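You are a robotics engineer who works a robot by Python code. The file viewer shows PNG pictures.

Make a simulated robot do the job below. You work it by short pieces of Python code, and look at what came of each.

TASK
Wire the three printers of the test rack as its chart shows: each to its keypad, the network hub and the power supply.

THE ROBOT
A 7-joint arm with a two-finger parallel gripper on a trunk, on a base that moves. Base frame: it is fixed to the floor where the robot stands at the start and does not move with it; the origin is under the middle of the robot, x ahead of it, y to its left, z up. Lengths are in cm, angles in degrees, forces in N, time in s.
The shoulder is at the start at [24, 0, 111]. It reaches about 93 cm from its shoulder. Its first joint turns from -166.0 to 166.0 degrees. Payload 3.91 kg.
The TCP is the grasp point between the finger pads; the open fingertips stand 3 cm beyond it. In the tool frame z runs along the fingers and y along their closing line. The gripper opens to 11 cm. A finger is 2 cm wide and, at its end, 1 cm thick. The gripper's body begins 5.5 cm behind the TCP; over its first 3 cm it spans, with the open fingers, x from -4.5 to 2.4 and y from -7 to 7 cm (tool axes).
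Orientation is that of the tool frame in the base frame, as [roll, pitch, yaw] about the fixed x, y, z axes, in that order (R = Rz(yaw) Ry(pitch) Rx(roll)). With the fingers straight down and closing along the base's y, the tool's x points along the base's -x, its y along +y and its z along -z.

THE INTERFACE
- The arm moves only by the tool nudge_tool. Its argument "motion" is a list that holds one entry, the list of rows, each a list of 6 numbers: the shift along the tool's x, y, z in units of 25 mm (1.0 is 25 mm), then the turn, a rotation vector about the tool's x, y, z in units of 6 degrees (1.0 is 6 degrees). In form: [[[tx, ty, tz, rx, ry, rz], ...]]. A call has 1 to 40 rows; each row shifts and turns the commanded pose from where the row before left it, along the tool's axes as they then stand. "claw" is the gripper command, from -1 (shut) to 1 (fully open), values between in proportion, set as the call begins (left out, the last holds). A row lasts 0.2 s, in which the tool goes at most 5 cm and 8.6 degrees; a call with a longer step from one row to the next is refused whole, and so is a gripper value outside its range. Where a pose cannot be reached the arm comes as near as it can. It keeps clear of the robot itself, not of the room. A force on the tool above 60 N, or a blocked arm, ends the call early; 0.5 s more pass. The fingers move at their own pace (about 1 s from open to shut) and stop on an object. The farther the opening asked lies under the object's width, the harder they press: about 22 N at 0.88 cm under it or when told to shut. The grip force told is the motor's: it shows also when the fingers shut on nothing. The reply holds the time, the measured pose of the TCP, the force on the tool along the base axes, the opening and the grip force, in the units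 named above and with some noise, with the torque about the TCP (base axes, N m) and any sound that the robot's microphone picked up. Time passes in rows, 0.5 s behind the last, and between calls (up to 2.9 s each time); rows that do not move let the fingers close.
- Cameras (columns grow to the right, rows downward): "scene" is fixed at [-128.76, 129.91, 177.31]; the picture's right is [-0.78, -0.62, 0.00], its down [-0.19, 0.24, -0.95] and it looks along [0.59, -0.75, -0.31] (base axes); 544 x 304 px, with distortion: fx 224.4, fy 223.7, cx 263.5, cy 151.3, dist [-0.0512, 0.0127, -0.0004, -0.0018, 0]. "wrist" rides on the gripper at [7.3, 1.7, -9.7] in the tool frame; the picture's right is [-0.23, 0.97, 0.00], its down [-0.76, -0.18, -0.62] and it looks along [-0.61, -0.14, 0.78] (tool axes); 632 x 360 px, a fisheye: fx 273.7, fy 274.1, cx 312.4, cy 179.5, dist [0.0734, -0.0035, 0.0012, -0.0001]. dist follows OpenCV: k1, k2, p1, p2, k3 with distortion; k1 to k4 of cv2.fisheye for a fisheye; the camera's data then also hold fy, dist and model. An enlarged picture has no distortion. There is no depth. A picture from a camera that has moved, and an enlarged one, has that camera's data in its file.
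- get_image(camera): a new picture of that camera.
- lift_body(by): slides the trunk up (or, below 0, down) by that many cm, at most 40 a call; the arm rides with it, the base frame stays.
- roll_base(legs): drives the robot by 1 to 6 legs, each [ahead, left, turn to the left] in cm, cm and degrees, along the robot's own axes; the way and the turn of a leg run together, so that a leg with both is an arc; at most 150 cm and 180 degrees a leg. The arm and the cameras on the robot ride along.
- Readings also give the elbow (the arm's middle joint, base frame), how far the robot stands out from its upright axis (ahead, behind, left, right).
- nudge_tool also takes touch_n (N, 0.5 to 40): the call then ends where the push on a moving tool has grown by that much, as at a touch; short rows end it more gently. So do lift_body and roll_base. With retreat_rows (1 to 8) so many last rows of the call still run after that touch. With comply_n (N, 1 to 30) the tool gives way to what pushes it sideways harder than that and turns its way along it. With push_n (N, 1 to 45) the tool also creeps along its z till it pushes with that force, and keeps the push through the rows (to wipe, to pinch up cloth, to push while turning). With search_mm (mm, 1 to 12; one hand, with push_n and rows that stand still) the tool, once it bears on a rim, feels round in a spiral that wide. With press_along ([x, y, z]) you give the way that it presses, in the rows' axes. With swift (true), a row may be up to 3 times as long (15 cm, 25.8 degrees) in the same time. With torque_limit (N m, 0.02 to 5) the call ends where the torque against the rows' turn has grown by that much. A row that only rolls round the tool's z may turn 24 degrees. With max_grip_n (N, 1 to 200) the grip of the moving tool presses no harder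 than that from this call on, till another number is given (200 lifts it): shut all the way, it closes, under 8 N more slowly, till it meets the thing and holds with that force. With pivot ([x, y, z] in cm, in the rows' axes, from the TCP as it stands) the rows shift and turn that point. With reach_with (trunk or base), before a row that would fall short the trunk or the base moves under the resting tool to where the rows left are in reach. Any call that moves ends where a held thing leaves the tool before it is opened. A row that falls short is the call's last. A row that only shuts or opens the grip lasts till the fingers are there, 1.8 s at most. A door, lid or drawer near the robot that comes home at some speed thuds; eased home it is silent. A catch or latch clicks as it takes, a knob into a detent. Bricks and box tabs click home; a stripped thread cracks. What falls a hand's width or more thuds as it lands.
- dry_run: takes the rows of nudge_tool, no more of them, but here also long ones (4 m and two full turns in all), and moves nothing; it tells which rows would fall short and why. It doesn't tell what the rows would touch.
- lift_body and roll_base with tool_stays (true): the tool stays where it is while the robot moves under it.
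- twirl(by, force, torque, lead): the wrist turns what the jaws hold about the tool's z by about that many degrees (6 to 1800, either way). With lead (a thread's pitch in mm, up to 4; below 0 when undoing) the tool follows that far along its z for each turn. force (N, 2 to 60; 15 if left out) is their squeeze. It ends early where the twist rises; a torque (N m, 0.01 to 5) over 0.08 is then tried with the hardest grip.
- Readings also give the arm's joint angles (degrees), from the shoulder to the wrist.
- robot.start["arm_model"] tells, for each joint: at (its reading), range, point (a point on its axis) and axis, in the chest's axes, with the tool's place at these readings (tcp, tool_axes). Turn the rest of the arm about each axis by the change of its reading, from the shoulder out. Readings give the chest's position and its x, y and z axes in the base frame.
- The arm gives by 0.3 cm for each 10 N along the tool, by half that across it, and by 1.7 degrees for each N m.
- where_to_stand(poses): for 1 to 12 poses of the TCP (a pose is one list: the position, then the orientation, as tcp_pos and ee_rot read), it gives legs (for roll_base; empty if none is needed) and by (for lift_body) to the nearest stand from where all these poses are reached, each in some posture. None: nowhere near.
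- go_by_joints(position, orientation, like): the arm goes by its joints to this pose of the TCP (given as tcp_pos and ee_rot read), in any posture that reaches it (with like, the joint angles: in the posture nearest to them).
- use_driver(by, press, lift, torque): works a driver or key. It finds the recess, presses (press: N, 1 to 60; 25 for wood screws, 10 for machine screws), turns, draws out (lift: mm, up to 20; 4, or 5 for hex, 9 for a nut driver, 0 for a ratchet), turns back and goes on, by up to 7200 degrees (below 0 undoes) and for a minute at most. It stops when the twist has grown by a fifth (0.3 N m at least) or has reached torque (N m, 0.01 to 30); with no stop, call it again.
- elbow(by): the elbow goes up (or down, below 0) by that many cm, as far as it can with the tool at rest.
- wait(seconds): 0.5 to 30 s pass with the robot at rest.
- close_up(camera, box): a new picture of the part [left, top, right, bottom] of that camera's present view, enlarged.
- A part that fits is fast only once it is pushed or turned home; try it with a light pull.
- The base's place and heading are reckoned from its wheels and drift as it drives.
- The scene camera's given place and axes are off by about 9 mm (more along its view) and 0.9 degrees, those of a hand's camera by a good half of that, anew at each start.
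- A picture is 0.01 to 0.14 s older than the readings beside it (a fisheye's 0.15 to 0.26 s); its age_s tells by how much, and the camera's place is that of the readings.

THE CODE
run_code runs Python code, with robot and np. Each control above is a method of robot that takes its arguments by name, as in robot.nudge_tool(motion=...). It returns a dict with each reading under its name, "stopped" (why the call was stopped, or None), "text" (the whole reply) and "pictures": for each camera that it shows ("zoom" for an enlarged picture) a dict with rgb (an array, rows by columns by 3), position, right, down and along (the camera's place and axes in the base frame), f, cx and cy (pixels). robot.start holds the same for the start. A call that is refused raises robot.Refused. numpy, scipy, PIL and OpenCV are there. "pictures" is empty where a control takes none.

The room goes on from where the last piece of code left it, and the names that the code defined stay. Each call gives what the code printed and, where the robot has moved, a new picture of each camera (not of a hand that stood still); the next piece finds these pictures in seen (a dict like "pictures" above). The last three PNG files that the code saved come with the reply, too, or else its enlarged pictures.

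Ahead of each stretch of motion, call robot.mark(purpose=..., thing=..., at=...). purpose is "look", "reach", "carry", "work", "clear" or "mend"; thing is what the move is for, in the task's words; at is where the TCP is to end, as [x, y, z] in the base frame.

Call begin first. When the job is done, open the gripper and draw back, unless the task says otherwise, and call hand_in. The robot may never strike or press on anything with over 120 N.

Request:
begin()

```text
The code runs in /workdir/runs/start0.
time_s: 0.0
tcp_pos: [52.83, 16.92, 104.55]
ee_rot: [-180.0, 0.1, 179.9]
ft_force: [0.4, 0.1, 0.8]
ft_torque: [-0.02, -0.01, -0.01]
grip_width: 11.0
grasp_force: 0.1
joint angles: [-91.0, 84.8, 62.2, 130.9, -105.0, -114.2, -41.9]
elbow: [26.54, 36.03, 109.51]
trunk travel left (down, up): [-62.5, 5.7]
robot x, y, heading: [-0.07, 0.14, -0.0]
stands out: [58.1, 34.0, 42.9, 34.0]
chest position: [14.02, 0.0, 110.94]
chest axes: [[1.0, 0.0, 0.0], [0.0, 1.0, 0.0], [0.0, 0.0, 1.0]]
at 0 s; pictures: scene, wrist
```

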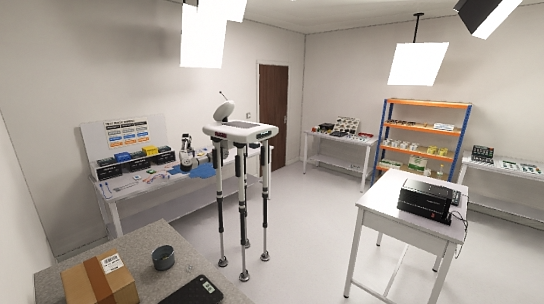

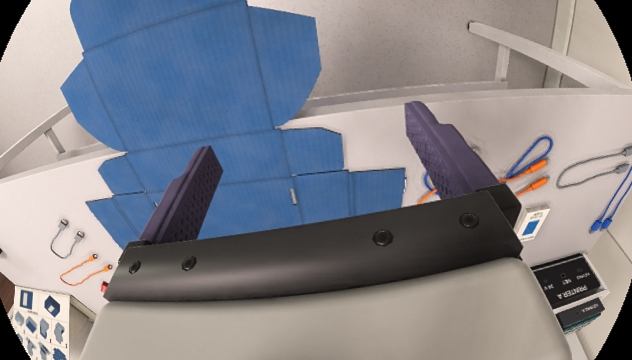

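```python
print(robot.start.keys())
print(robot.start['text'])
print(robot.start['arm_model'])
for k,v in robot.start['pictures'].items():
    print(k,{a:b for a,b in v.items() if a!='rgb'})
from PIL import Image
r=robot.close_up(camera='scene',box=[70,105,190,205])
print(r['text'])
Image.fromarray(r['pictures']['zoom']['rgb']).save('z1.png')
r=robot.close_up(camera='scene',box=[95,115,155,152])
Image.fromarray(r['pictures']['zoom']['rgb']).save('z2.png')
print({a:b for a,b in r['pictures']['zoom'].items() if a!='rgb'})
```

```text
dict_keys(['stopped', 'text', 'time_s', 'tcp_pos', 'ee_rot', 'ft_force', 'ft_torque', 'grip_width', 'grasp_force', 'joint angles', 'elbow', 'trunk travel left (down, up)', 'robot x, y, heading', 'stands out', 'chest position', 'chest axes', 'pictures', 'arm_model'])
time_s: 0.0
tcp_pos: [52.83, 16.92, 104.55]
ee_rot: [-180.0, 0.1, 179.9]
ft_force: [0.4, 0.1, 0.8]
ft_torque: [-0.02, -0.01, -0.01]
grip_width: 11.0
grasp_force: 0.1
joint angles: [-91.0, 84.8, 62.2, 130.9, -105.0, -114.2, -41.9]
elbow: [26.54, 36.03, 109.51]
trunk travel left (down, up): [-62.5, 5.7]
robot x, y, heading: [-0.07, 0.14, -0.0]
stands out: [58.1, 34.0, 42.9, 34.0]
chest position: [14.02, 0.0, 110.94]
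chest axes: [[1.0, 0.0, 0.0], [0.0, 1.0, 0.0], [0.0, 0.0, 1.0]]
{'at': [-90.99, 84.79, 62.19, 130.95, -105.01, -114.23, -41.95], 'range': [[-164.0, 164.0], [-66.0, 124.0], [-147.0, 147.0], [2.0, 147.0], [-164.0, 164.0], [-115.0, 115.0], [-172.0, 172.0]], 'point': [[10.0, 0.0, 10.0], [10.0, 0.0, 0.0], [9.81, 10.75, -0.98], [12.5, 36.05, -1.63], [22.31, 31.82, 3.93], [38.93, 16.91, 13.98], [38.93, 16.91, 6.98]], 'axis': [[0.0, 0.0, -1.0], [0.9998, 0.0174, 0.0], [-0.0173, 0.9957, -0.0909], [0.4678, -0.0723, -0.8808], [0.6787, -0.609, 0.4105], [-0.6679, -0.7442, 0.0003], [-0.0002, -0.0002, -1.0]], 'slides': [False, False, False, False, False, False, False], 'tcp': [38.92, 16.91, -6.52], 'tool_axes': [[-1.0, -0.0007, 0.0002], [-0.0007, 1.0, -0.0002], [-0.0002, -0.0002, -1.0]]}
scene {'position': array([-128.76,  129.91,  177.31]), 'right': array([-0.784 , -0.6208,  0.    ]), 'down': array([-0.1927,  0.2433, -0.9506]), 'along': array([ 0.5901, -0.7452, -0.3104]), 'f': 224.4, 'cx': 263.5, 'cy': 151.3, 'fy': 223.7, 'dist': array([-0.0512,  0.0127, -0.0004, -0.0018,  0.    ]), 'model': 'radial', 'age_s': 0.084}
wrist {'position': array([ 45.7 ,  18.62, 114.13]), 'right': array([ 2.262e-01,  9.741e-01, -5.000e-04]), 'down': array([ 0.7625, -0.1768,  0.6224]), 'along': array([ 0.6062, -0.1411, -0.7827]), 'f': 273.7, 'cx': 312.4, 'cy': 179.5, 'fy': 274.1, 'dist': array([ 0.0734, -0.0035,  0.0012, -0.0001]), 'model': 'fisheye', 'age_s': 0.18}
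2.97 times; it has an f, cx and cy of its own
{'position': array([-128.76,  129.91,  177.31]), 'right': array([-0.784 , -0.6208,  0.    ]), 'down': array([-0.1927,  0.2433, -0.9506]), 'along': array([ 0.5901, -0.7452, -0.3104]), 'f': 1811.0, 'cx': 1409.3, 'cy': 300.7, 'age_s': 0.084}
at 0 s; pictures: z1.png, z2.png
```

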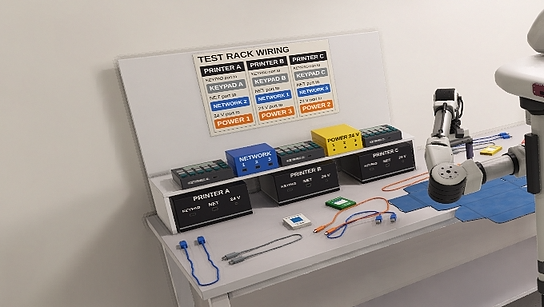

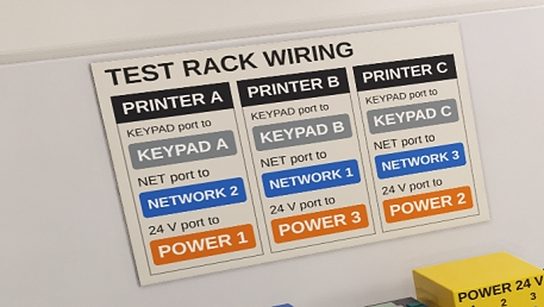

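```python
def zoom(cam,box,name):
    r=robot.close_up(camera=cam,box=box)
    p=r['pictures']['zoom']
    Image.fromarray(p['rgb']).save(name)
    return p
Z1=zoom('scene',[90,150,140,182],'z1.png')
Z2=zoom('scene',[128,140,182,175],'z2.png')
Z3=zoom('scene',[95,168,165,205],'z3.png')
```

```text
at 0 s; pictures: z1.png, z2.png, z3.png
```

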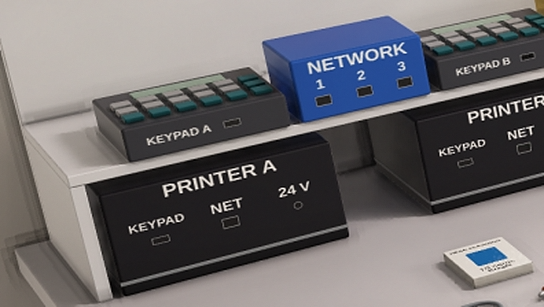

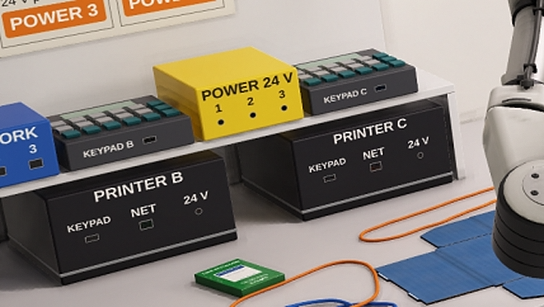

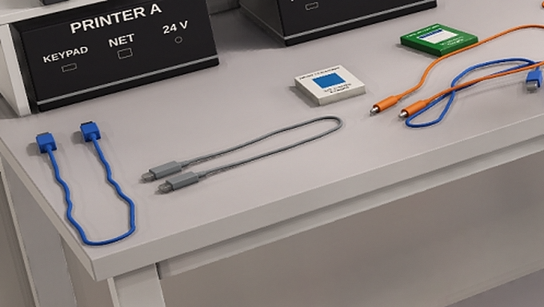

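```python
Z4=zoom('scene',[135,155,205,195],'z4.png')
Z5=zoom('scene',[175,125,275,185],'z5.png')
Z6=zoom('scene',[60,80,320,300],'z6.png')
```

```text
at 0 s; pictures: z4.png, z5.png, z6.png
```

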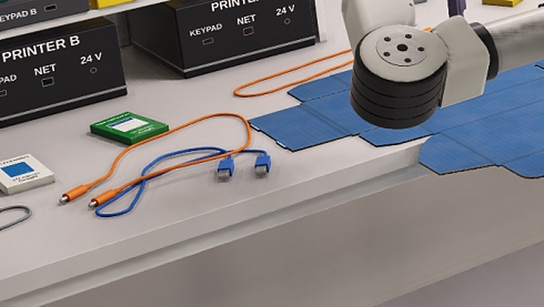

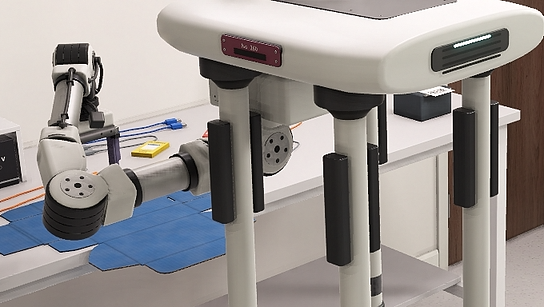

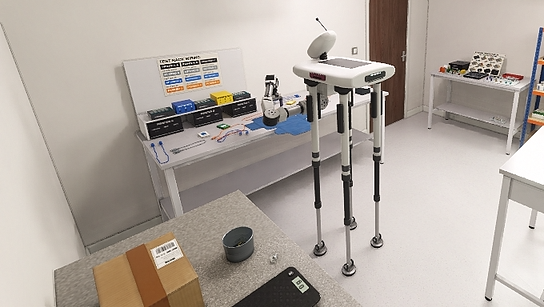

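```python
W1=zoom('wrist',[470,110,632,260],'z4.png')
W2=zoom('wrist',[0,190,150,360],'z5.png')
W3=zoom('wrist',[500,230,632,360],'z6.png')
```

```text
at 0 s; pictures: z4.png, z5.png, z6.png
```

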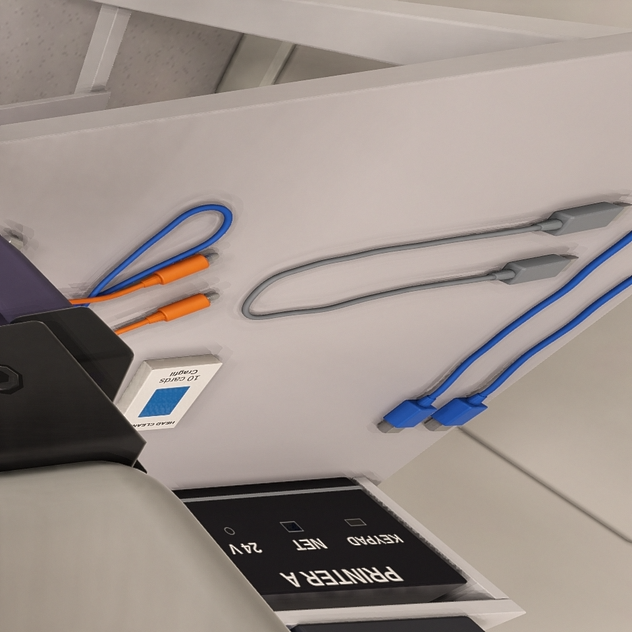

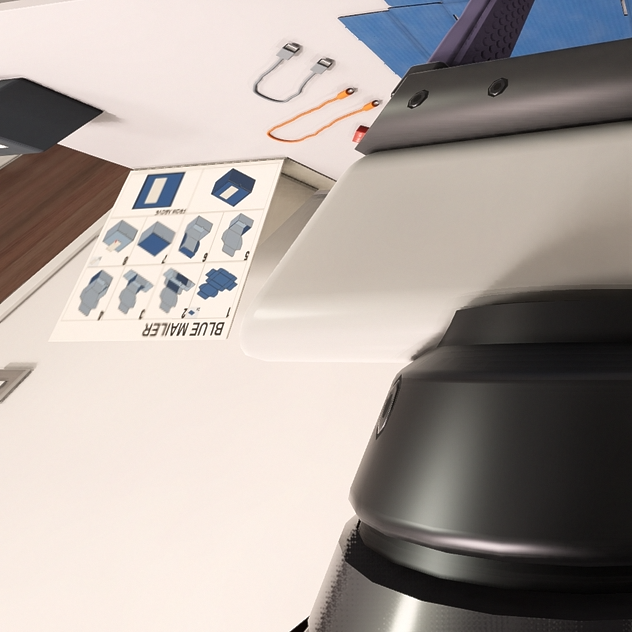

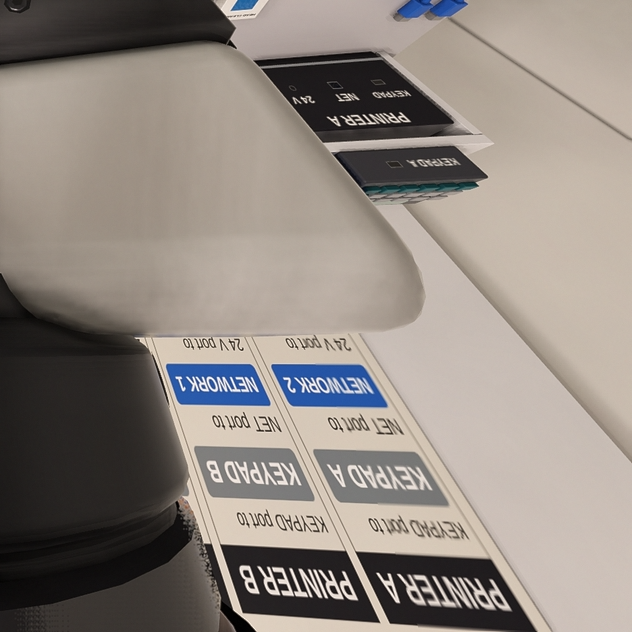

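```python
import cv2
from scipy.spatial.transform import Rotation as Rot
np.set_printoptions(precision=2,suppress=True,linewidth=160)
def ray(p,u,v):
    m=p.get('model')
    f=p['f']; fy=p.get('fy',f)
    if m=='fisheye':
        K=np.array([[f,0,p['cx']],[0,fy,p['cy']],[0,0,1]])
        xd=(u-p['cx'])/f; yd=(v-p['cy'])/fy
        td=np.hypot(xd,yd); t=td; k=p['dist']
        for i in range(30):
            g=t*(1+k[0]*t**2+k[1]*t**4+k[2]*t**6+k[3]*t**8)-td
            dg=1+3*k[0]*t**2+5*k[1]*t**4+7*k[2]*t**6+9*k[3]*t**8
            t-=g/dg
        s=np.sin(t)/max(td,1e-9)
        c=np.array([xd*s,yd*s,np.cos(t)])
    elif m=='radial':
        K=np.array([[f,0,p['cx']],[0,fy,p['cy']],[0,0,1]])
        q=cv2.undistortPoints(np.array([[[u,v]]],float),K,np.array(p['dist'],float))[0,0]
        c=np.array([q[0],q[1],1])
    else:
        c=np.array([(u-p['cx'])/f,(v-p['cy'])/fy,1])
    d=c[0]*np.array(p['right'])+c[1]*np.array(p['down'])+c[2]*np.array(p['along'])
    return np.array(p['position'],float),d/np.linalg.norm(d)
def proj(p,X):
    d=np.array(X,float)-p['position']
    c=np.array([d@p['right'],d@p['down'],d@p['along']])
    f=p['f']; fy=p.get('fy',f); m=p.get('model')
    if m=='fisheye':
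        r=np.hypot(c[0],c[1]); t=np.arctan2(r,c[2]); k=p['dist']
        td=t*(1+k[0]*t**2+k[1]*t**4+k[2]*t**6+k[3]*t**8)
        return np.array([p['cx']+f*td*c[0]/max(r,1e-9),p['cy']+fy*td*c[1]/max(r,1e-9)])
    x,y=c[0]/c[2],c[1]/c[2]
    if m=='radial':
        k1,k2,p1,p2,k3=p['dist']; r2=x*x+y*y
        s=1+k1*r2+k2*r2*r2+k3*r2**3
        x,y=x*s+2*p1*x*y+p2*(r2+2*x*x), y*s+p1*(r2+2*y*y)+2*p2*x*y
    return np.array([p['cx']+f*x,p['cy']+fy*y])
def tri(*obs):
    A=np.zeros((3,3));b=np.zeros(3);rs=[]
    for p,u,v in obs:
        o,d=ray(p,u,v); M=np.eye(3)-np.outer(d,d); A+=M;b+=M@o; rs.append((o,M))
    X=np.linalg.solve(A,b)
    return X,[round(float(np.linalg.norm(M@(X-o))),2) for o,M in rs]
def onz(p,u,v,z):
    o,d=ray(p,u,v); return o+d*(z-o[2])/d[2]
def onx(p,u,v,x):
    o,d=ray(p,u,v); return o+d*(x-o[0])/d[0]
print('A net',tri((Z1,231,221),(W1,291,527)))
print('A key',tri((Z1,160,240),(W1,355,522)))
print('A 24',tri((Z1,298,205),(W1,229,531)))
print('KA',tri((Z1,232,123),(W3,393,164)))
print('blue1',tri((Z3,46,142),(W1,462,410)))
print('blue2',tri((Z3,90,131),(W1,408,412)))
print('grey1',tri((Z3,165,170),(W1,540,268)))
print('grey2',tri((Z3,181,181),(W1,587,217)))
print('or1',tri((Z3,386,104),(W1,185,306)))
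print('or2',tri((Z3,416,109),(W1,185,268)))
print('card',tri((Z3,328,80),(W1,161,401)))
```

```text
A net (array([108.87,  68.01,  90.15]), [0.69, 0.69])
A key (array([109.39,  74.11,  90.05]), [0.69, 0.69])
A 24 (array([108.36,  62.07,  90.1 ]), [0.64, 0.64])
KA (array([108.85,  66.1 , 100.29]), [0.68, 0.68])
blue1 (array([97.79, 80.69, 85.84]), [0.77, 0.77])
blue2 (array([97.31, 76.29, 85.69]), [0.8, 0.8])
grey1 (array([79.6 , 74.35, 85.64]), [0.6, 0.6])
grey2 (array([75.33, 74.18, 85.55]), [0.64, 0.64])
or1 (array([77.49, 50.22, 85.75]), [0.5, 0.5])
or2 (array([73.21, 48.56, 85.85]), [0.36, 0.36])
card (array([89.19, 52.1 , 86.21]), [0.66, 0.66])
at 0 s; pictures: none, as the robot has not moved
```

```python
S0=robot.start['pictures']['scene']; W0=robot.start['pictures']['wrist']
def ortho(ps,xr,yr,z,res=0.1):
    # top view: up = +x, left = +y
    xs=np.arange(xr[1],xr[0],-res); ys=np.arange(yr[1],yr[0],-res)
    X,Y=np.meshgrid(xs,ys,indexing='ij')
    P=np.stack([X,Y,np.full_like(X,z)],-1)
    out=np.zeros(X.shape+(3,),np.uint8)
    for p in ps:
        uv,ok=projv(p,P)
        im=cv2.remap(p['rgb'],uv[...,0].astype(np.float32),uv[...,1].astype(np.float32),cv2.INTER_CUBIC)
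        out[ok]=im[ok]
    return out
def projv(p,P):
    d=P-p['position']
    c=np.stack([d@p['right'],d@p['down'],d@p['along']],-1)
    f=p['f']; fy=p.get('fy',f); m=p.get('model')
    if m=='fisheye':
        r=np.hypot(c[...,0],c[...,1]); t=np.arctan2(r,c[...,2]); k=p['dist']
        td=t*(1+k[0]*t**2+k[1]*t**4+k[2]*t**6+k[3]*t**8)
        x=td*c[...,0]/np.maximum(r,1e-9); y=td*c[...,1]/np.maximum(r,1e-9); ok=t<1.4
    else:
        x,y=c[...,0]/c[...,2],c[...,1]/c[...,2]; ok=c[...,2]>0
        if m=='radial':
            k1,k2,p1,p2,k3=p['dist']; r2=x*x+y*y
            s=1+k1*r2+k2*r2*r2+k3*r2**3
            x,y=x*s+2*p1*x*y+p2*(r2+2*x*x), y*s+p1*(r2+2*y*y)+2*p2*x*y
    uv=np.stack([p['cx']+f*x,p['cy']+fy*y],-1)
    h,w=p['rgb'].shape[:2]
    ok=ok&(uv[...,0]>=0)&(uv[...,0]<=w-1)&(uv[...,1]>=0)&(uv[...,1]<=h-1)
    return uv,ok
def grid(im,xr,yr,res,step=10):
    im=im.copy()
    for x in np.arange(np.ceil(xr[0]/step)*step,xr[1],step):
        r=int(round((xr[1]-x)/res)); cv2.line(im,(0,r),(8,r),(255,0,0),1); cv2.putText(im,'%g'%x,(10,r+4),0,0.4,(255,0,0),1)
    for y in np.arange(np.ceil(yr[0]/step)*step,yr[1],step):
        c=int(round((yr[1]-y)/res)); cv2.line(im,(c,0),(c,8),(255,0,0),1); cv2.putText(im,'%g'%y,(c-8,20),0,0.4,(255,0,0),1)
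    return im
zs=[]
for box in [[90,165,145,205],[130,160,185,195],[165,150,220,180],[195,135,250,170],[225,135,280,165]]:
    zs.append(robot.close_up(camera='scene',box=box)['pictures']['zoom'])
xr=(35,135);yr=(-130,100)
Image.fromarray(grid(ortho([S0]+zs,xr,yr,85.3,0.16),xr,yr,0.16)).save('o1.png')
Image.fromarray(grid(ortho([W0],xr,yr,85.3,0.16),xr,yr,0.16)).save('o2.png')
Image.fromarray(zs[3]['rgb']).save('o3.png')
```

```text
at 0 s; pictures: o1.png, o2.png, o3.png
```

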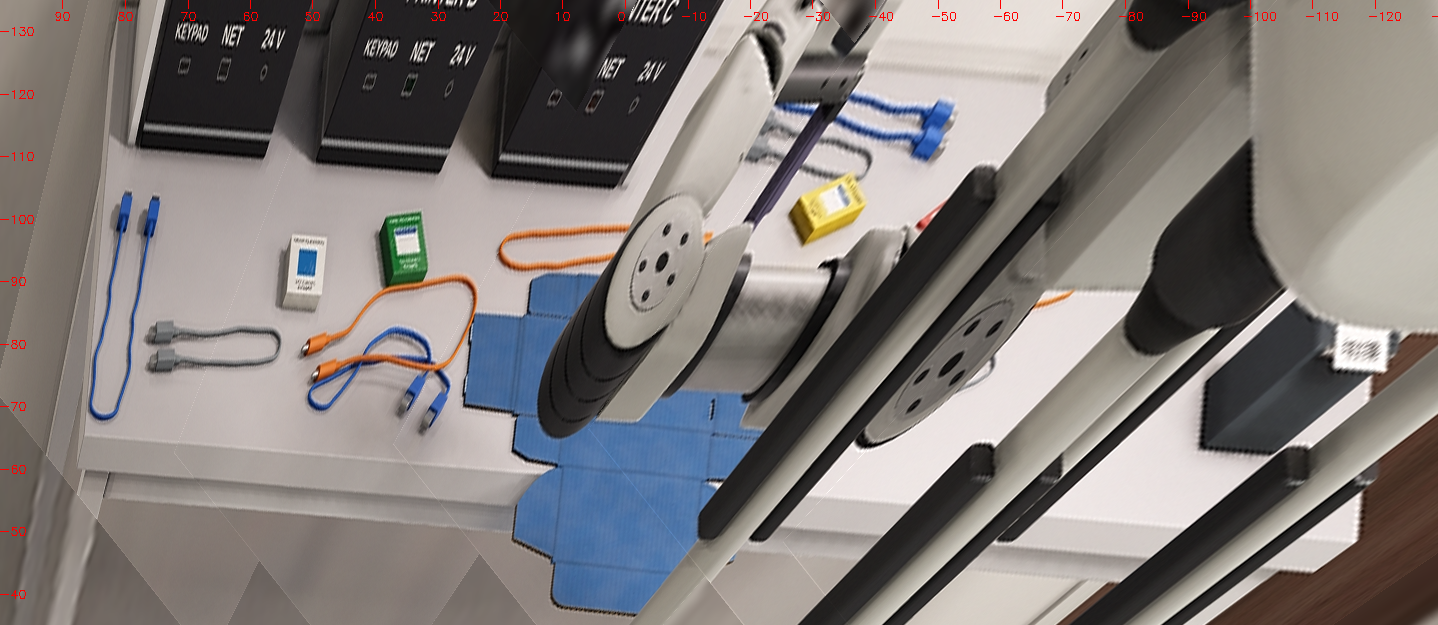

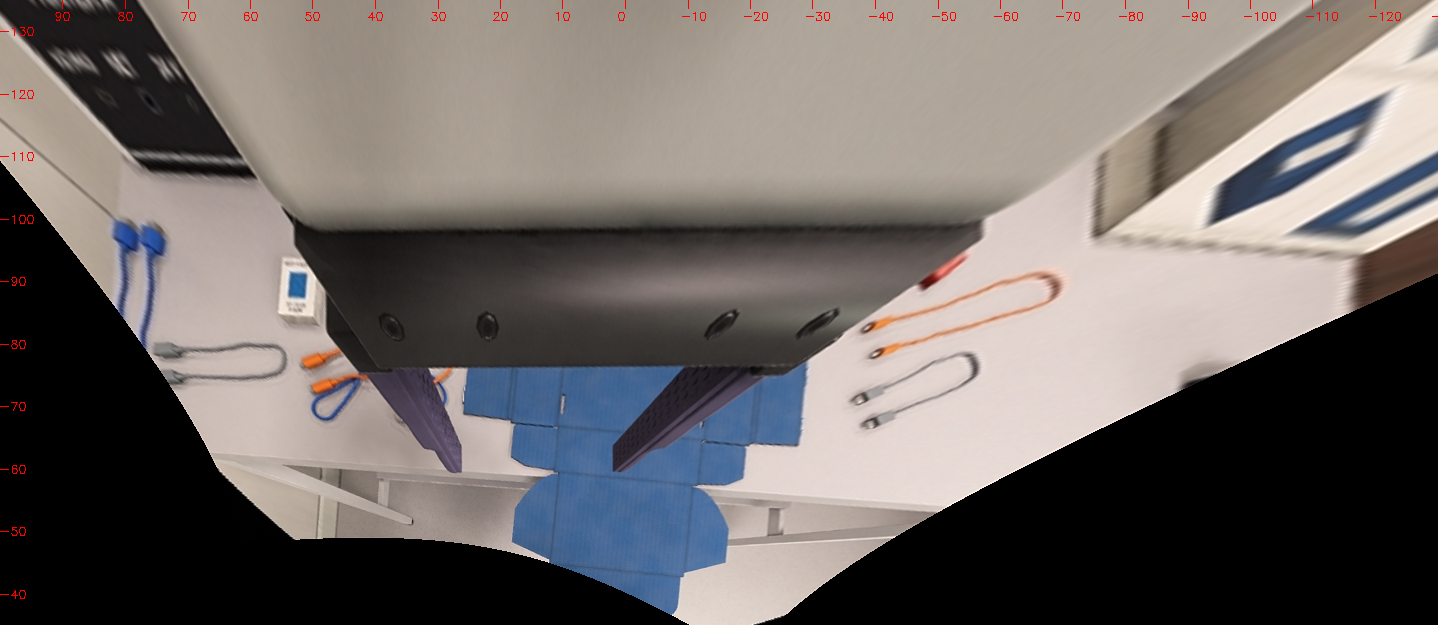

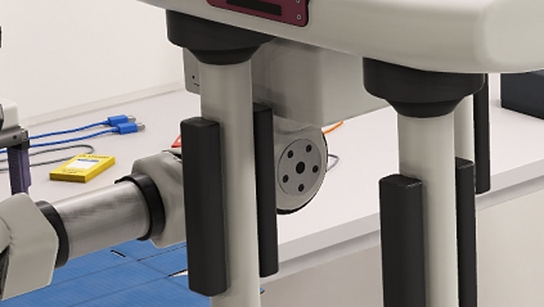

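```python
for u,v in [(222,262),(245,244),(266,257),(245,276)]:
    print('foot',onz(S0,u,v,2))
# rack face plane from bench direction
def onplane(p,u,v,P0,n):
    o,d=ray(p,u,v); return o+d*((np.array(P0)-o)@n)/(d@n)
n=np.array([np.cos(np.radians(-4.8)),np.sin(np.radians(-4.8)),0])
P0=[108.87,68.01,90.15]
for nm,p,u,v in [('Ak',Z1,160,240),('An',Z1,231,221),('A24',Z1,298,205),('KA',Z1,232,123),('N1',Z1,323,100),('N2',Z1,364,90),('N3',Z1,404,81),('KB',Z2,150,139),('Bk',Z2,92,238),('Bn',Z2,146,224),('B24',Z2,198,211),('P1',Z2,220,122),('P2',Z2,252,115),('P3',Z2,284,108),('KC',Z2,380,88),('Ck',Z2,329,177),('Cn',Z2,376,166),('C24',Z2,420,155)]:
    print(nm,onplane(p,u,v,P0,n))
zoom('scene',[172,125,222,180],'z1.png')
zoom('scene',[190,80,290,290],'z2.png')
zoom('scene',[185,140,235,168],'z3.png')
```

```text
foot [13.75 16.99  2.  ]
foot [ 13.5  -16.69   2.  ]
foot [-16.72 -15.9    2.  ]
foot [-15.96  15.12   2.  ]
Ak [109.39  74.18  90.78]
An [108.88  68.09  90.88]
A24 [108.38  62.14  90.78]
KA [108.71  66.13 101.04]
N1 [108.03  57.99 101.3 ]
N2 [107.71  54.19 101.38]
N3 [107.39  50.41 101.38]
KB [106.36  38.16 101.13]
Bk [107.04  46.22  90.8 ]
Bn [106.54  40.26  90.84]
B24 [106.04  34.32  90.81]
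P1 [105.69  30.14 101.28]
P2 [105.37  26.36 101.26]
P3 [105.05  22.5  101.23]
KC [104.03  10.37 101.01]
Ck [104.7   18.36  90.91]
Cn [104.19  12.29  90.78]
C24 [103.7    6.4   90.76]
at 0 s; pictures: z1.png, z2.png, z3.png
```

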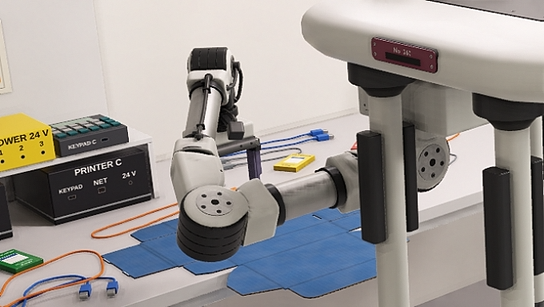

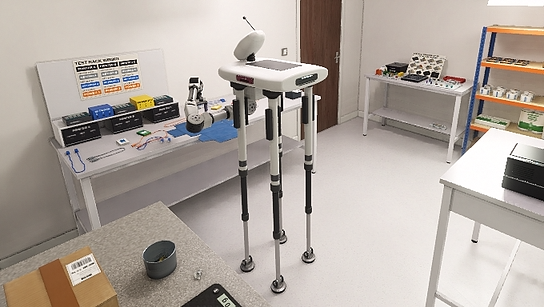

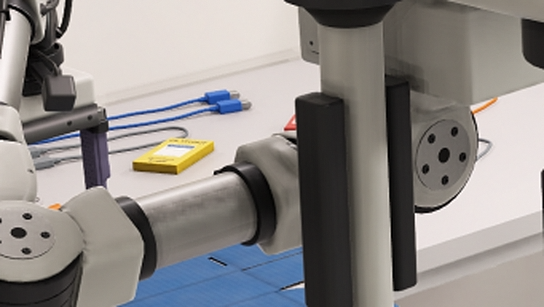

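```python
AM=robot.start['arm_model']
Q0=np.array(AM['at']); PT=np.array(AM['point']); AX=np.array(AM['axis']); AX=AX/np.linalg.norm(AX,axis=1)[:,None]
QR=np.array(AM['range']); T0=np.array(AM['tcp']); R0=np.array(AM['tool_axes']).T
def rod(a,t):
    K=np.array([[0,-a[2],a[1]],[a[2],0,-a[0]],[-a[1],a[0],0]])
    return np.eye(3)+np.sin(t)*K+(1-np.cos(t))*K@K
def fk(q):
    R=np.eye(3);t=np.zeros(3);pts=[];axs=[]
    for i in range(7):
        pts.append(R@PT[i]+t); axs.append(R@AX[i])
        Ri=rod(AX[i],np.radians(q[i]-Q0[i]))
        t=R@(PT[i]-Ri@PT[i])+t; R=R@Ri
    return R@T0+t,R@R0,np.array(pts),np.array(axs)
def ik(p,R,q,it=100,mid=0.0):
    q=np.array(q,float)
    for k in range(it):
        pp,RR,pts,axs=fk(q)
        e=np.r_[p-pp,20*Rot.from_matrix(R@RR.T).as_rotvec()]
        if np.linalg.norm(e)<0.02 and (mid==0 or k>25): break
        J=np.vstack([np.cross(axs,pp-pts).T,20*axs.T])
        en=np.linalg.norm(e); 
        if en>6: e=e*6/en
        Ji=J.T@np.linalg.inv(J@J.T+0.5*np.eye(6))
        dq=Ji@e
        if mid and k<22:
            c=(q-QR.mean(1))/(np.diff(QR)[:,0]/2)
            dq+=(np.eye(7)-Ji@J)@(-mid*c**5)
        q=np.clip(q+np.degrees(dq),QR[:,0],QR[:,1])
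    pp,RR,pts,axs=fk(q)
    return q,np.linalg.norm(np.r_[p-pp,20*Rot.from_matrix(R@RR.T).as_rotvec()]),pts
def Rz(a): return rod(np.array([0,0,1.]),np.radians(a))
def hand(yaw,tilt,cfg='A'):
    # yaw: direction in which the plug points; tilt: fingers lean from straight down toward that direction
    t=np.radians(tilt); z=np.array([np.sin(t),0,-np.cos(t)]); x=np.array([np.cos(t),0,np.sin(t)])
    if cfg=='B': x=-x
    return Rz(yaw)@np.column_stack([x,np.cross(z,x),z])
def eul(R): return Rot.from_matrix(R).as_euler('xyz',degrees=True)
def R_of(e): return Rot.from_euler('xyz',e,degrees=True).as_matrix()
def tochest(p,R,base,cz):
    Rb=Rz(base[2]); return Rb.T@(np.array(p)-[base[0],base[1],0])-[14.1,0,cz],Rb.T@R
rng=np.random.default_rng(0)
def sols(p,R,base,cz=111,n=14):
    pc,Rc=tochest(p,R,base,cz); out=[]
    for i in range(n):
        q0=Q0 if i==0 else rng.uniform(QR[:,0]*0.8,QR[:,1]*0.8)
        q,e,pts=ik(pc,Rc,q0,80,mid=0.3)
        if e<0.1: out.append((q,pts[3]+[14.1,0,cz]))
    return out
for cfg,tl in [('A',50),('B',30),('A',0),('B',0)]:
    print(cfg,tl)
    for q,el in sols([103,40,92 if tl else 103],hand(-4.8,tl,cfg),[14,45,-4.8])[:8]: print('  ',q.round(0),el.round(0))
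```

```text
A 50
   [   8.   32.  -14.  104.    2.  -86. -172.] [46. -2. 82.]
   [  34.   41.  -49.  104.   14.  -83. -155.] [ 47. -12.  85.]
   [-51.  55.  69. 104. 153.  75. -36.] [46. 21. 91.]
   [  37.   44.  -53.  104. -164.   82.   28.] [ 47. -13.  86.]
   [-133.  -59.  107.  104.   26.  -76. -135.] [ 48. -21.  93.]
   [  49.   67.  -81.  104. -149.   72.   53.] [ 49. -23.  98.]
   [  50.   76.  -87.  104.   35.  -67. -120.] [ 49. -24. 102.]
   [  32.  124. -135.  104.   41.  -33.  -67.] [ 52. -14. 129.]
B 30
   [-49.  83.  85.  93. -62. -74. -45.] [ 50.  25. 107.]
   [-49.  88.  90.  93. 114.  69. 132.] [ 50.  25. 110.]
   [-141.  -66.  113.   93.   45.  -89.   40.] [ 52. -19.  98.]
   [ 137.  -63. -117.   93.  -44.  -90.  -33.] [50. 20. 96.]
   [  -5.   42.    3.   93.   -3. -105.    0.] [51.  2. 87.]
   [-43.  64.  65.  93. -45. -89. -34.] [50. 20. 97.]
   [ 34.  57. -55.  93.  35. -96.  32.] [ 52. -15.  93.]
   [-47. 102. 103.  93. 103.  56. 127.] [ 51.  24. 118.]
A 0
   [ 26.  92. -71.  59. -98. 107.  32.] [ 58. -13. 113.]
   [  26.   91.  -70.   59. -100.  108.   32.] [ 58. -13. 113.]
   [-32. 100.  85.  59. -96. -99. 152.] [ 56.  16. 117.]
   [ 27.  94. -75.  59. -95. 105.  32.] [ 58. -13. 114.]
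   [ 27. 107. -98.  59. -71.  92.  30.] [ 56. -13. 121.]
   [ -27.   85.   56.   59.  -66. -115.  155.] [ 58.  14. 110.]
   [ -31.   96.   78.   59.  -89. -103.  152.] [ 56.  16. 115.]
   [-27.  85.  56.  59. 114. 115. -25.] [ 58.  14. 110.]
B 0
   [-32. 100.  86.  59. -96. -99. -28.] [ 56.  16. 118.]
   [-32. 103.  90.  59.  79.  96. 153.] [ 56.  16. 119.]
   [  28.   99.  -85.   59.   95. -100.   32.] [ 57. -13. 117.]
at 0 s; pictures: none, as the robot has not moved
```

```python
def zat(cam,X,half,name=None,pic=None):
    p=pic if pic is not None else cur[cam]
    u,v=proj(p,X); h,w=p['rgb'].shape[:2]
    box=[max(0,u-half),max(0,v-half),min(w,u+half),min(h,v+half)]
    z=robot.close_up(camera=cam,box=[float(b) for b in box])['pictures']['zoom']
    if name: Image.fromarray(z['rgb']).save(name)
    return z
cur={'scene':S0,'wrist':W0}
a=zat('wrist',[97.5,78.5,85.7],18); b=zat('wrist',[77.5,74.2,85.6],18); c=zat('wrist',[108.9,68,90.1],22); d=zat('wrist',[69,-38,85.6],22)
def tile(ps,name,cols=2,size=None):
    ims=[p['rgb'] if isinstance(p,dict) else p for p in ps]
    if size: ims=[cv2.resize(i,(size,int(size*i.shape[0]/i.shape[1])),interpolation=cv2.INTER_AREA) for i in ims]
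    h=max(i.shape[0] for i in ims); w=max(i.shape[1] for i in ims)
    rows=(len(ims)+cols-1)//cols; out=np.zeros((rows*h,cols*w,3),np.uint8)
    for k,i in enumerate(ims): out[k//cols*h:k//cols*h+i.shape[0],k%cols*w:k%cols*w+i.shape[1]]=i
    Image.fromarray(out).save(name)
tile([a,b,c,d],'z1.png')
e=[zat('scene',X,7) for X in ([69,32,86],[77,74,86],[98,78,86],[108.9,70,91],[107.7,55,101],[75,49,86])]
tile(e,'z2.png',3); print(e[0]['rgb'].shape,a['rgb'].shape,a['f'],e[0]['f'])
```

```text
(307, 544, 3) (632, 632, 3) 1563.1 3244.6
at 0 s; pictures: z1.png, z2.png
```

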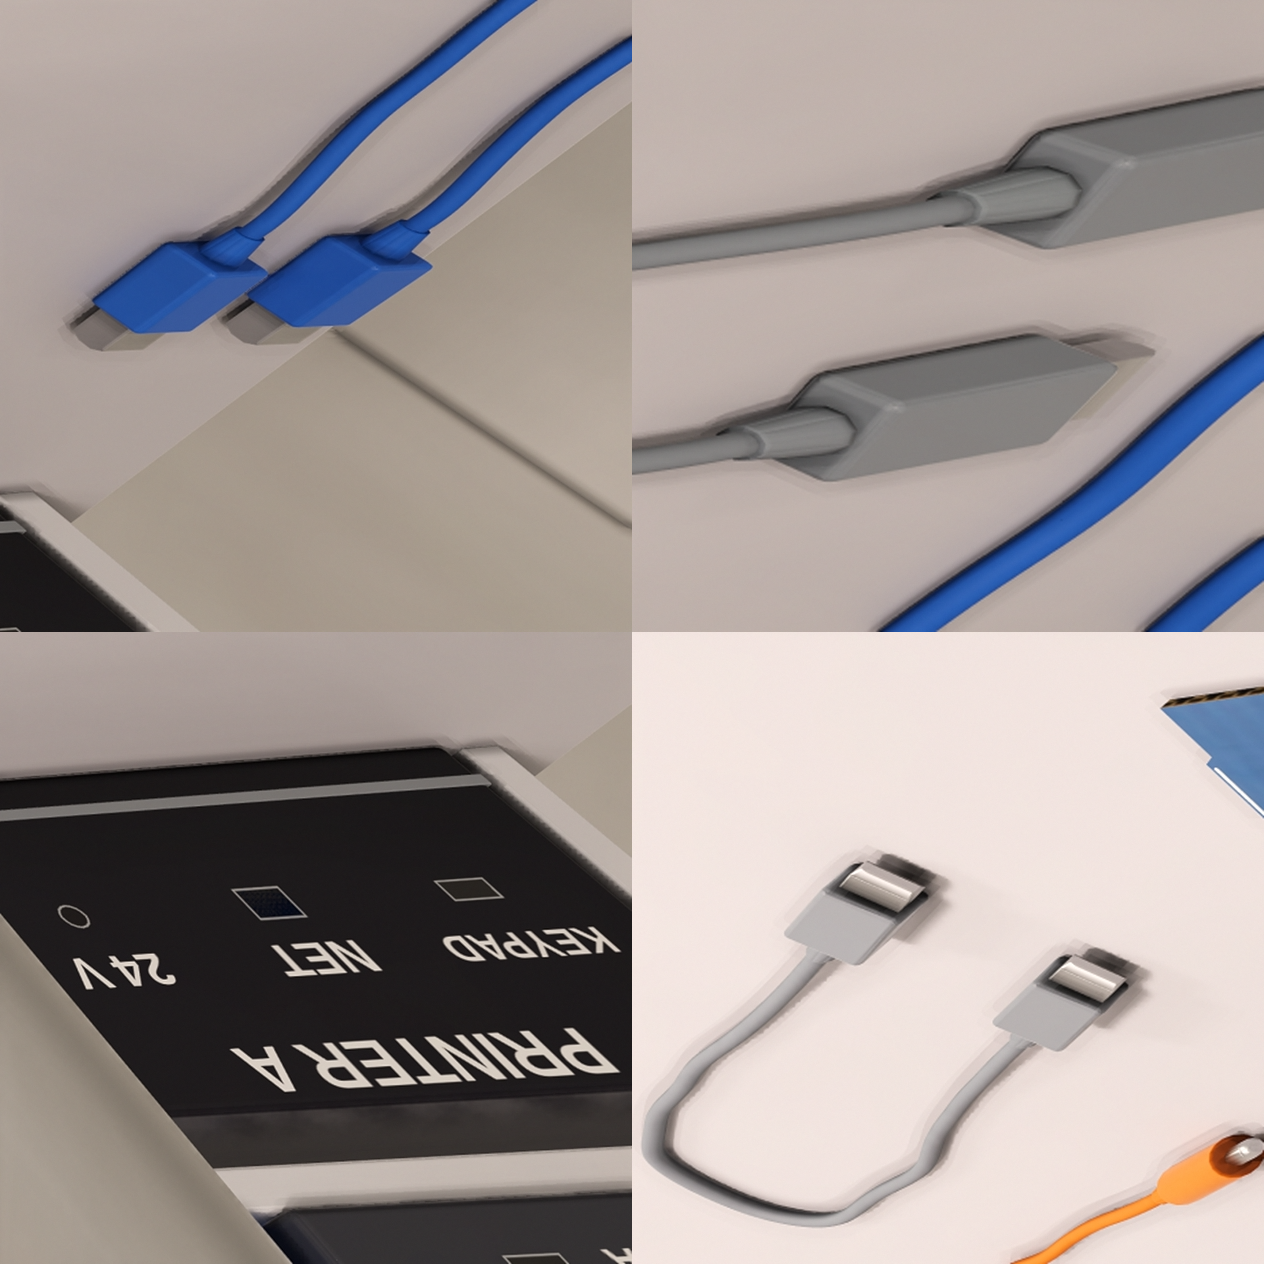

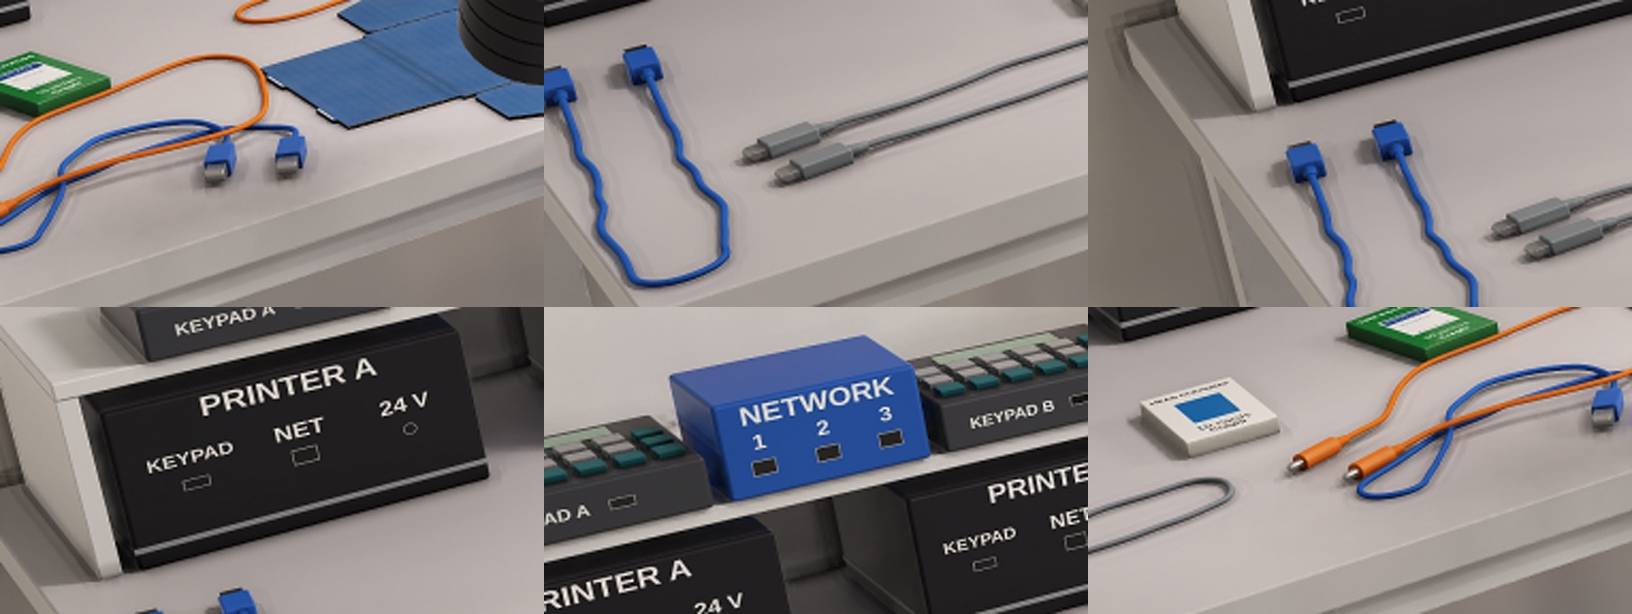

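```python
r=robot.get_image(camera='wrist'); print(r.keys()); print(r['text'])
ps=[robot.get_image(camera='wrist') for i in range(6)]
for r in ps: print(r.get('tcp_pos'),r.get('ee_rot'),r['pictures']['wrist']['position'],r['pictures']['wrist']['along'].round(4).tolist(),r.get('joint angles'),r.get('time_s'))
st=robot.start
Rt=R_of(st['ee_rot']); pt=np.array(st['tcp_pos'])
print('cam in tool',Rt.T@(W0['position']-pt),[ (Rt.T@W0[k]).round(4).tolist() for k in ('right','down','along')])
out=[]
for sy in (-1,1):
    z=zat('wrist',pt+Rt@[0,sy*5.8,1.5],40)
    im=z['rgb'].copy()
    for x in (-1,1):
        for y in (5.5,6.5):
            u,v=proj(z,pt+Rt@[x,sy*y,3]); cv2.circle(im,(int(u),int(v)),3,(255,255,0),-1)
    out.append(im)
    globals()['F%d'%(sy+1)]=z
tile(out,'z1.png')
```

```text
dict_keys(['stopped', 'text', 'taken', 'pictures'])
taken
None None [ 45.7   18.62 114.13] [0.6062, -0.1411, -0.7827] None None
None None [ 45.7   18.62 114.13] [0.6062, -0.1411, -0.7827] None None
None None [ 45.7   18.62 114.13] [0.6062, -0.1411, -0.7827] None None
None None [ 45.7   18.62 114.13] [0.6062, -0.1411, -0.7827] None None
None None [ 45.7   18.62 114.13] [0.6062, -0.1411, -0.7827] None None
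None None [ 45.7   18.62 114.13] [0.6062, -0.1411, -0.7827] None None
cam in tool [ 7.12  1.69 -9.59] [[-0.2245, 0.9745, 0.0009], [-0.7639, -0.1755, -0.6211], [-0.6051, -0.14, 0.7838]]
at 0 s; pictures: z1.png
```

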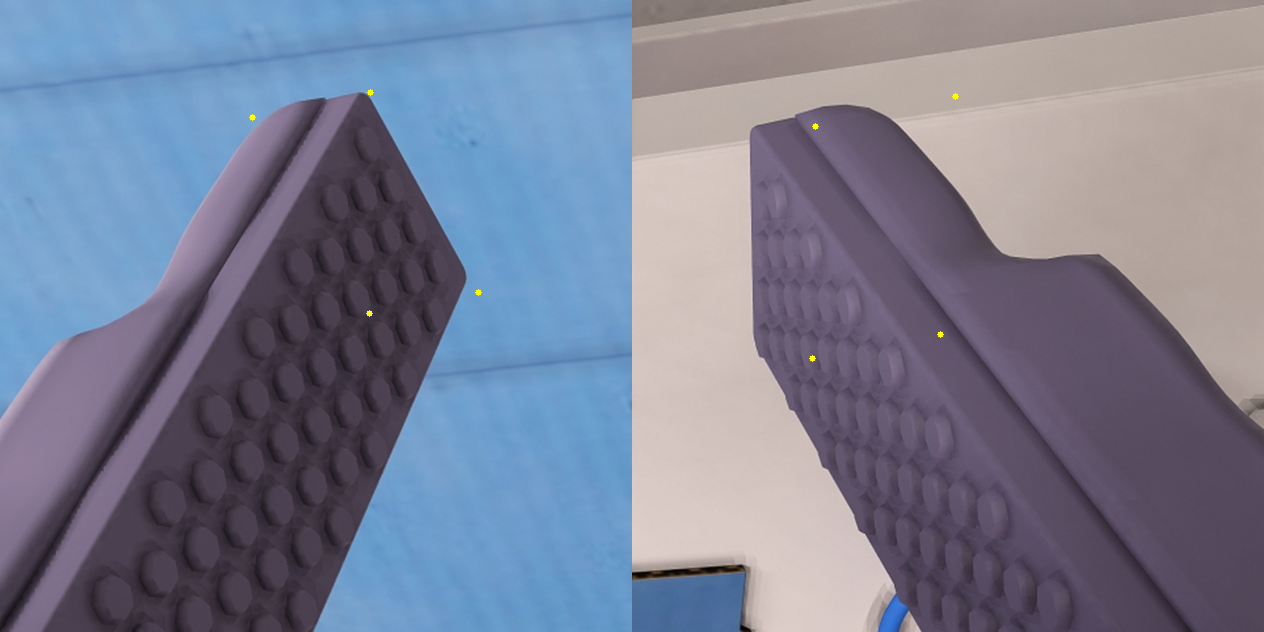

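```python
# nominal mount from the start picture and the arm model
Rt0=R0.copy(); pt0=np.array(st['chest position'])+T0
def camR(p): 
    M=np.column_stack([p['right'],p['down'],p['along']]); U,_,V=np.linalg.svd(M); return U@V
MNT_R=Rt0.T@camR(W0); MNT_P=Rt0.T@(W0['position']-pt0); print(MNT_P,MNT_R.T.round(4).tolist())
def toolpose(p):
    R=camR(p)@MNT_R.T; return np.array(p['position'])-R@MNT_P,R
fing=[(F0,366,91,[1,-5.5,3]),(F0,467,278,[-1,-5.5,3]),(F2,119,126,[1,5.5,3]),(F2,122,346,[-1,5.5,3])]
def jpath(q0,q1,base=(0,0,0),cz=111,n=11):
    off=np.array([14.1+base[0],base[1],cz])
    a=fk(q0)[0]+off;b=fk(q1)[0]+off
    for s in np.linspace(0,1,n):
        q=np.array(q0)+(np.array(q1)-q0)*s; p,R,pts,_=fk(q); p=p+off
        t=np.clip((p-a)@(b-a)/((b-a)@(b-a)),0,1)
        print('%.1f'%s,'tcp',p.round(0),'dev %.0f'%np.linalg.norm(p-a-t*(b-a)),'elbow',(pts[3]+off).round(0),'wrist',(pts[5]+off).round(0),'z',R[:,2])
def iksw(p,R,base,cz,q3,seed):
    # IK with joint 3 fixed
    global QR
    old=QR.copy(); QR=QR.copy(); QR[2]=[q3-0.01,q3+0.01]
    pc,Rc=tochest(p,R,base,cz); q=np.array(seed,float); q[2]=q3
    from scipy.optimize import least_squares
    idx=[0,1,3,4,5,6]
    def f(x):
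        qq=q.copy(); qq[idx]=x; pp,RR,_,_=fk(qq); return np.r_[pc-pp,20*Rot.from_matrix(Rc@RR.T).as_rotvec()]
    QR=old
    s=least_squares(f,np.clip(q[idx],QR[idx,0]+.1,QR[idx,1]-.1),bounds=(QR[idx,0],QR[idx,1])); q[idx]=s.x
    return q,np.linalg.norm(s.fun)
for q3 in (-20,-60,-90):
    q,e=iksw([70,-46,104],hand(35,25,'B'),(0,0,0),111,q3,[70,80,-60,60,60,-90,-60]); print(q.round(0),e)
    jpath(Q0,q,n=7)
```

```text
[ 7.24  1.71 -9.71] [[-0.2269, 0.9739, 0.0002], [-0.7622, -0.1774, -0.6225], [-0.6062, -0.1414, 0.7826]]
[  64.   69.  -20.   64.   54. -115.  -59.] 1.9977334842570809
0.0 tcp [ 53.  17. 104.] dev 0 elbow [ 27.  36. 109.] wrist [ 53.  17. 125.] z [-0. -0. -1.]
0.2 tcp [ 68.  12. 114.] dev 17 elbow [ 42.  32. 108.] wrist [ 59.  11. 132.] z [ 0.46  0.06 -0.89]
0.3 tcp [ 79.   4. 123.] dev 28 elbow [ 53.  21. 107.] wrist [ 64.   4. 137.] z [ 0.72 -0.01 -0.7 ]
0.5 tcp [ 85.  -5. 127.] dev 33 elbow [ 59.   7. 106.] wrist [ 69.  -4. 139.] z [ 0.79 -0.07 -0.61]
0.7 tcp [ 87. -17. 123.] dev 31 elbow [ 59.  -8. 105.] wrist [ 73. -16. 137.] z [ 0.72 -0.08 -0.69]
0.8 tcp [ 84. -32. 114.] dev 19 elbow [ 52. -21. 103.] wrist [ 72. -33. 131.] z [ 0.55  0.01 -0.83]
1.0 tcp [ 71. -47. 104.] dev 0 elbow [ 41. -31. 101.] wrist [ 62. -51. 122.] z [ 0.42  0.23 -0.88]
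[ 80.  84. -60.  63.  91. -99. -52.] 6.906108578585946e-14
0.0 tcp [ 53.  17. 104.] dev 0 elbow [ 27.  36. 109.] wrist [ 53.  17. 125.] z [-0. -0. -1.]
0.2 tcp [ 70.  11. 121.] dev 22 elbow [ 43.  31. 110.] wrist [ 57.  10. 136.] z [ 0.64  0.07 -0.76]
0.3 tcp [ 77.   5. 137.] dev 38 elbow [ 55.  19. 111.] wrist [ 58.   6. 144.] z [ 0.93 -0.01 -0.37]
0.5 tcp [ 82.   3. 142.] dev 45 elbow [ 60.   3. 111.] wrist [ 63.   3. 147.] z [ 0.97 -0.02 -0.26]
0.7 tcp [ 89.  -7. 133.] dev 41 elbow [ 58. -13. 111.] wrist [ 71.  -6. 144.] z [ 0.86 -0.04 -0.51]
0.8 tcp [ 86. -26. 118.] dev 25 elbow [ 48. -27. 110.] wrist [ 75. -26. 135.] z [ 0.56 -0.01 -0.83]
1.0 tcp [ 70. -46. 104.] dev 0 elbow [ 33. -35. 109.] wrist [ 63. -51. 123.] z [ 0.35  0.24 -0.91]
[ 85. 102. -90.  63. 122. -82. -57.] 7.420485376489898e-14
0.0 tcp [ 53.  17. 104.] dev 0 elbow [ 27.  36. 109.] wrist [ 53.  17. 125.] z [-0. -0. -1.]
0.2 tcp [ 70.  11. 127.] dev 27 elbow [ 43.  31. 112.] wrist [ 54.   9. 139.] z [ 0.78  0.1  -0.62]
0.3 tcp [ 72.  10. 148.] dev 47 elbow [ 55.  19. 115.] wrist [ 52.   8. 149.] z [ 1.    0.07 -0.04]
0.5 tcp [ 76.  15. 152.] dev 52 elbow [ 60.   3. 117.] wrist [ 56.  11. 152.] z [0.98 0.19 0.01]
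0.7 tcp [ 88.   8. 137.] dev 45 elbow [ 57. -14. 118.] wrist [ 70.   5. 146.] z [ 0.88  0.12 -0.45]
0.8 tcp [ 88. -18. 117.] dev 28 elbow [ 47. -27. 118.] wrist [ 78. -19. 135.] z [ 0.51  0.04 -0.86]
1.0 tcp [ 70. -46. 104.] dev 0 elbow [ 31. -35. 119.] wrist [ 63. -51. 123.] z [ 0.35  0.24 -0.91]
at 0 s; pictures: none, as the robot has not moved
```

```python
from scipy.interpolate import CubicSpline, PchipInterpolator
from scipy.spatial.transform import RotationSpline, Slerp
STATE={'p':pt0.copy(),'R':Rt0.copy(),'q':Q0.copy()}
def dense(way,p0=None,R0_=None,blend=0.5):
    # way: list of (p,R); smooth path that starts at the present pose and rounds the inner corners
    P=[STATE['p'] if p0 is None else np.array(p0,float)]+[np.array(w[0],float) for w in way]
    Rs=[STATE['R'] if R0_ is None else R0_]+[w[1] for w in way]
    bl=[0]+[(w[2] if len(w)>2 else blend) for w in way]
    def lerp(a,b,t): return (a[0]+(b[0]-a[0])*t, a[1]@Rot.from_rotvec(Rot.from_matrix(a[1].T@b[1]).as_rotvec()*t).as_matrix())
    N=list(zip(P,Rs)); out=[N[0]]; curp=N[0]
    for i in range(1,len(N)):
        if i<len(N)-1 and bl[i]>0:
            a=lerp(N[i],N[i-1],bl[i]); b=lerp(N[i],N[i+1],bl[i])
            for t in np.linspace(0,1,21)[1:]: out.append(lerp(curp,a,t))
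            for t in np.linspace(0,1,31)[1:]: out.append(lerp(lerp(a,N[i],t),lerp(N[i],b,t),t))
            curp=b
        else:
            for t in np.linspace(0,1,31)[1:]: out.append(lerp(curp,N[i],t))
            curp=N[i]
    return out,lerp
def plan(way,v=3.5,w=7.0,p0=None,R0_=None,ease=True,nmin=2):
    D,lerp=dense(way,p0,R0_)
    ds=[max(np.linalg.norm(D[i+1][0]-D[i][0])/v,np.degrees(Rot.from_matrix(D[i][1].T@D[i+1][1]).magnitude())/w)+1e-9 for i in range(len(D)-1)]
    s=np.r_[0,np.cumsum(ds)]; L=s[-1]
    n=max(nmin,int(np.ceil(L))+(3 if ease and L>2 else 0))
    wts=np.ones(n)
    if ease and n>=6: wts[:2]=[0.35,0.7]; wts[-3:]=[0.75,0.5,0.22]
    elif ease and n>=3: wts[0]=0.7; wts[-1]=0.5
    ss=np.cumsum(wts)/wts.sum()*L; poses=[D[0]]
    for x in ss:
        i=min(np.searchsorted(s,x,side='right')-1,len(D)-2); poses.append(lerp(D[i],D[i+1],min(1,(x-s[i])/(s[i+1]-s[i]))))
    rows=[]
    for a,b in zip(poses[:-1],poses[1:]):
        rows.append([float(x) for x in np.r_[a[1].T@(b[0]-a[0])/2.5,np.degrees(Rot.from_matrix(a[1].T@b[1]).as_rotvec())/6]])
    return rows,poses
rows,poses=plan([([70,-46,104],hand(35,25,'B')),([70,-38,96],hand(112,30,'B'))])
print(len(rows)); r=robot.dry_run(motion=[rows]); print(r)
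```

```text
30
{'stopped': None, 'text': 'every row is in reach', 'every row is in reach': '', 'pictures': {}}
at 0 s; pictures: scene, wrist
```

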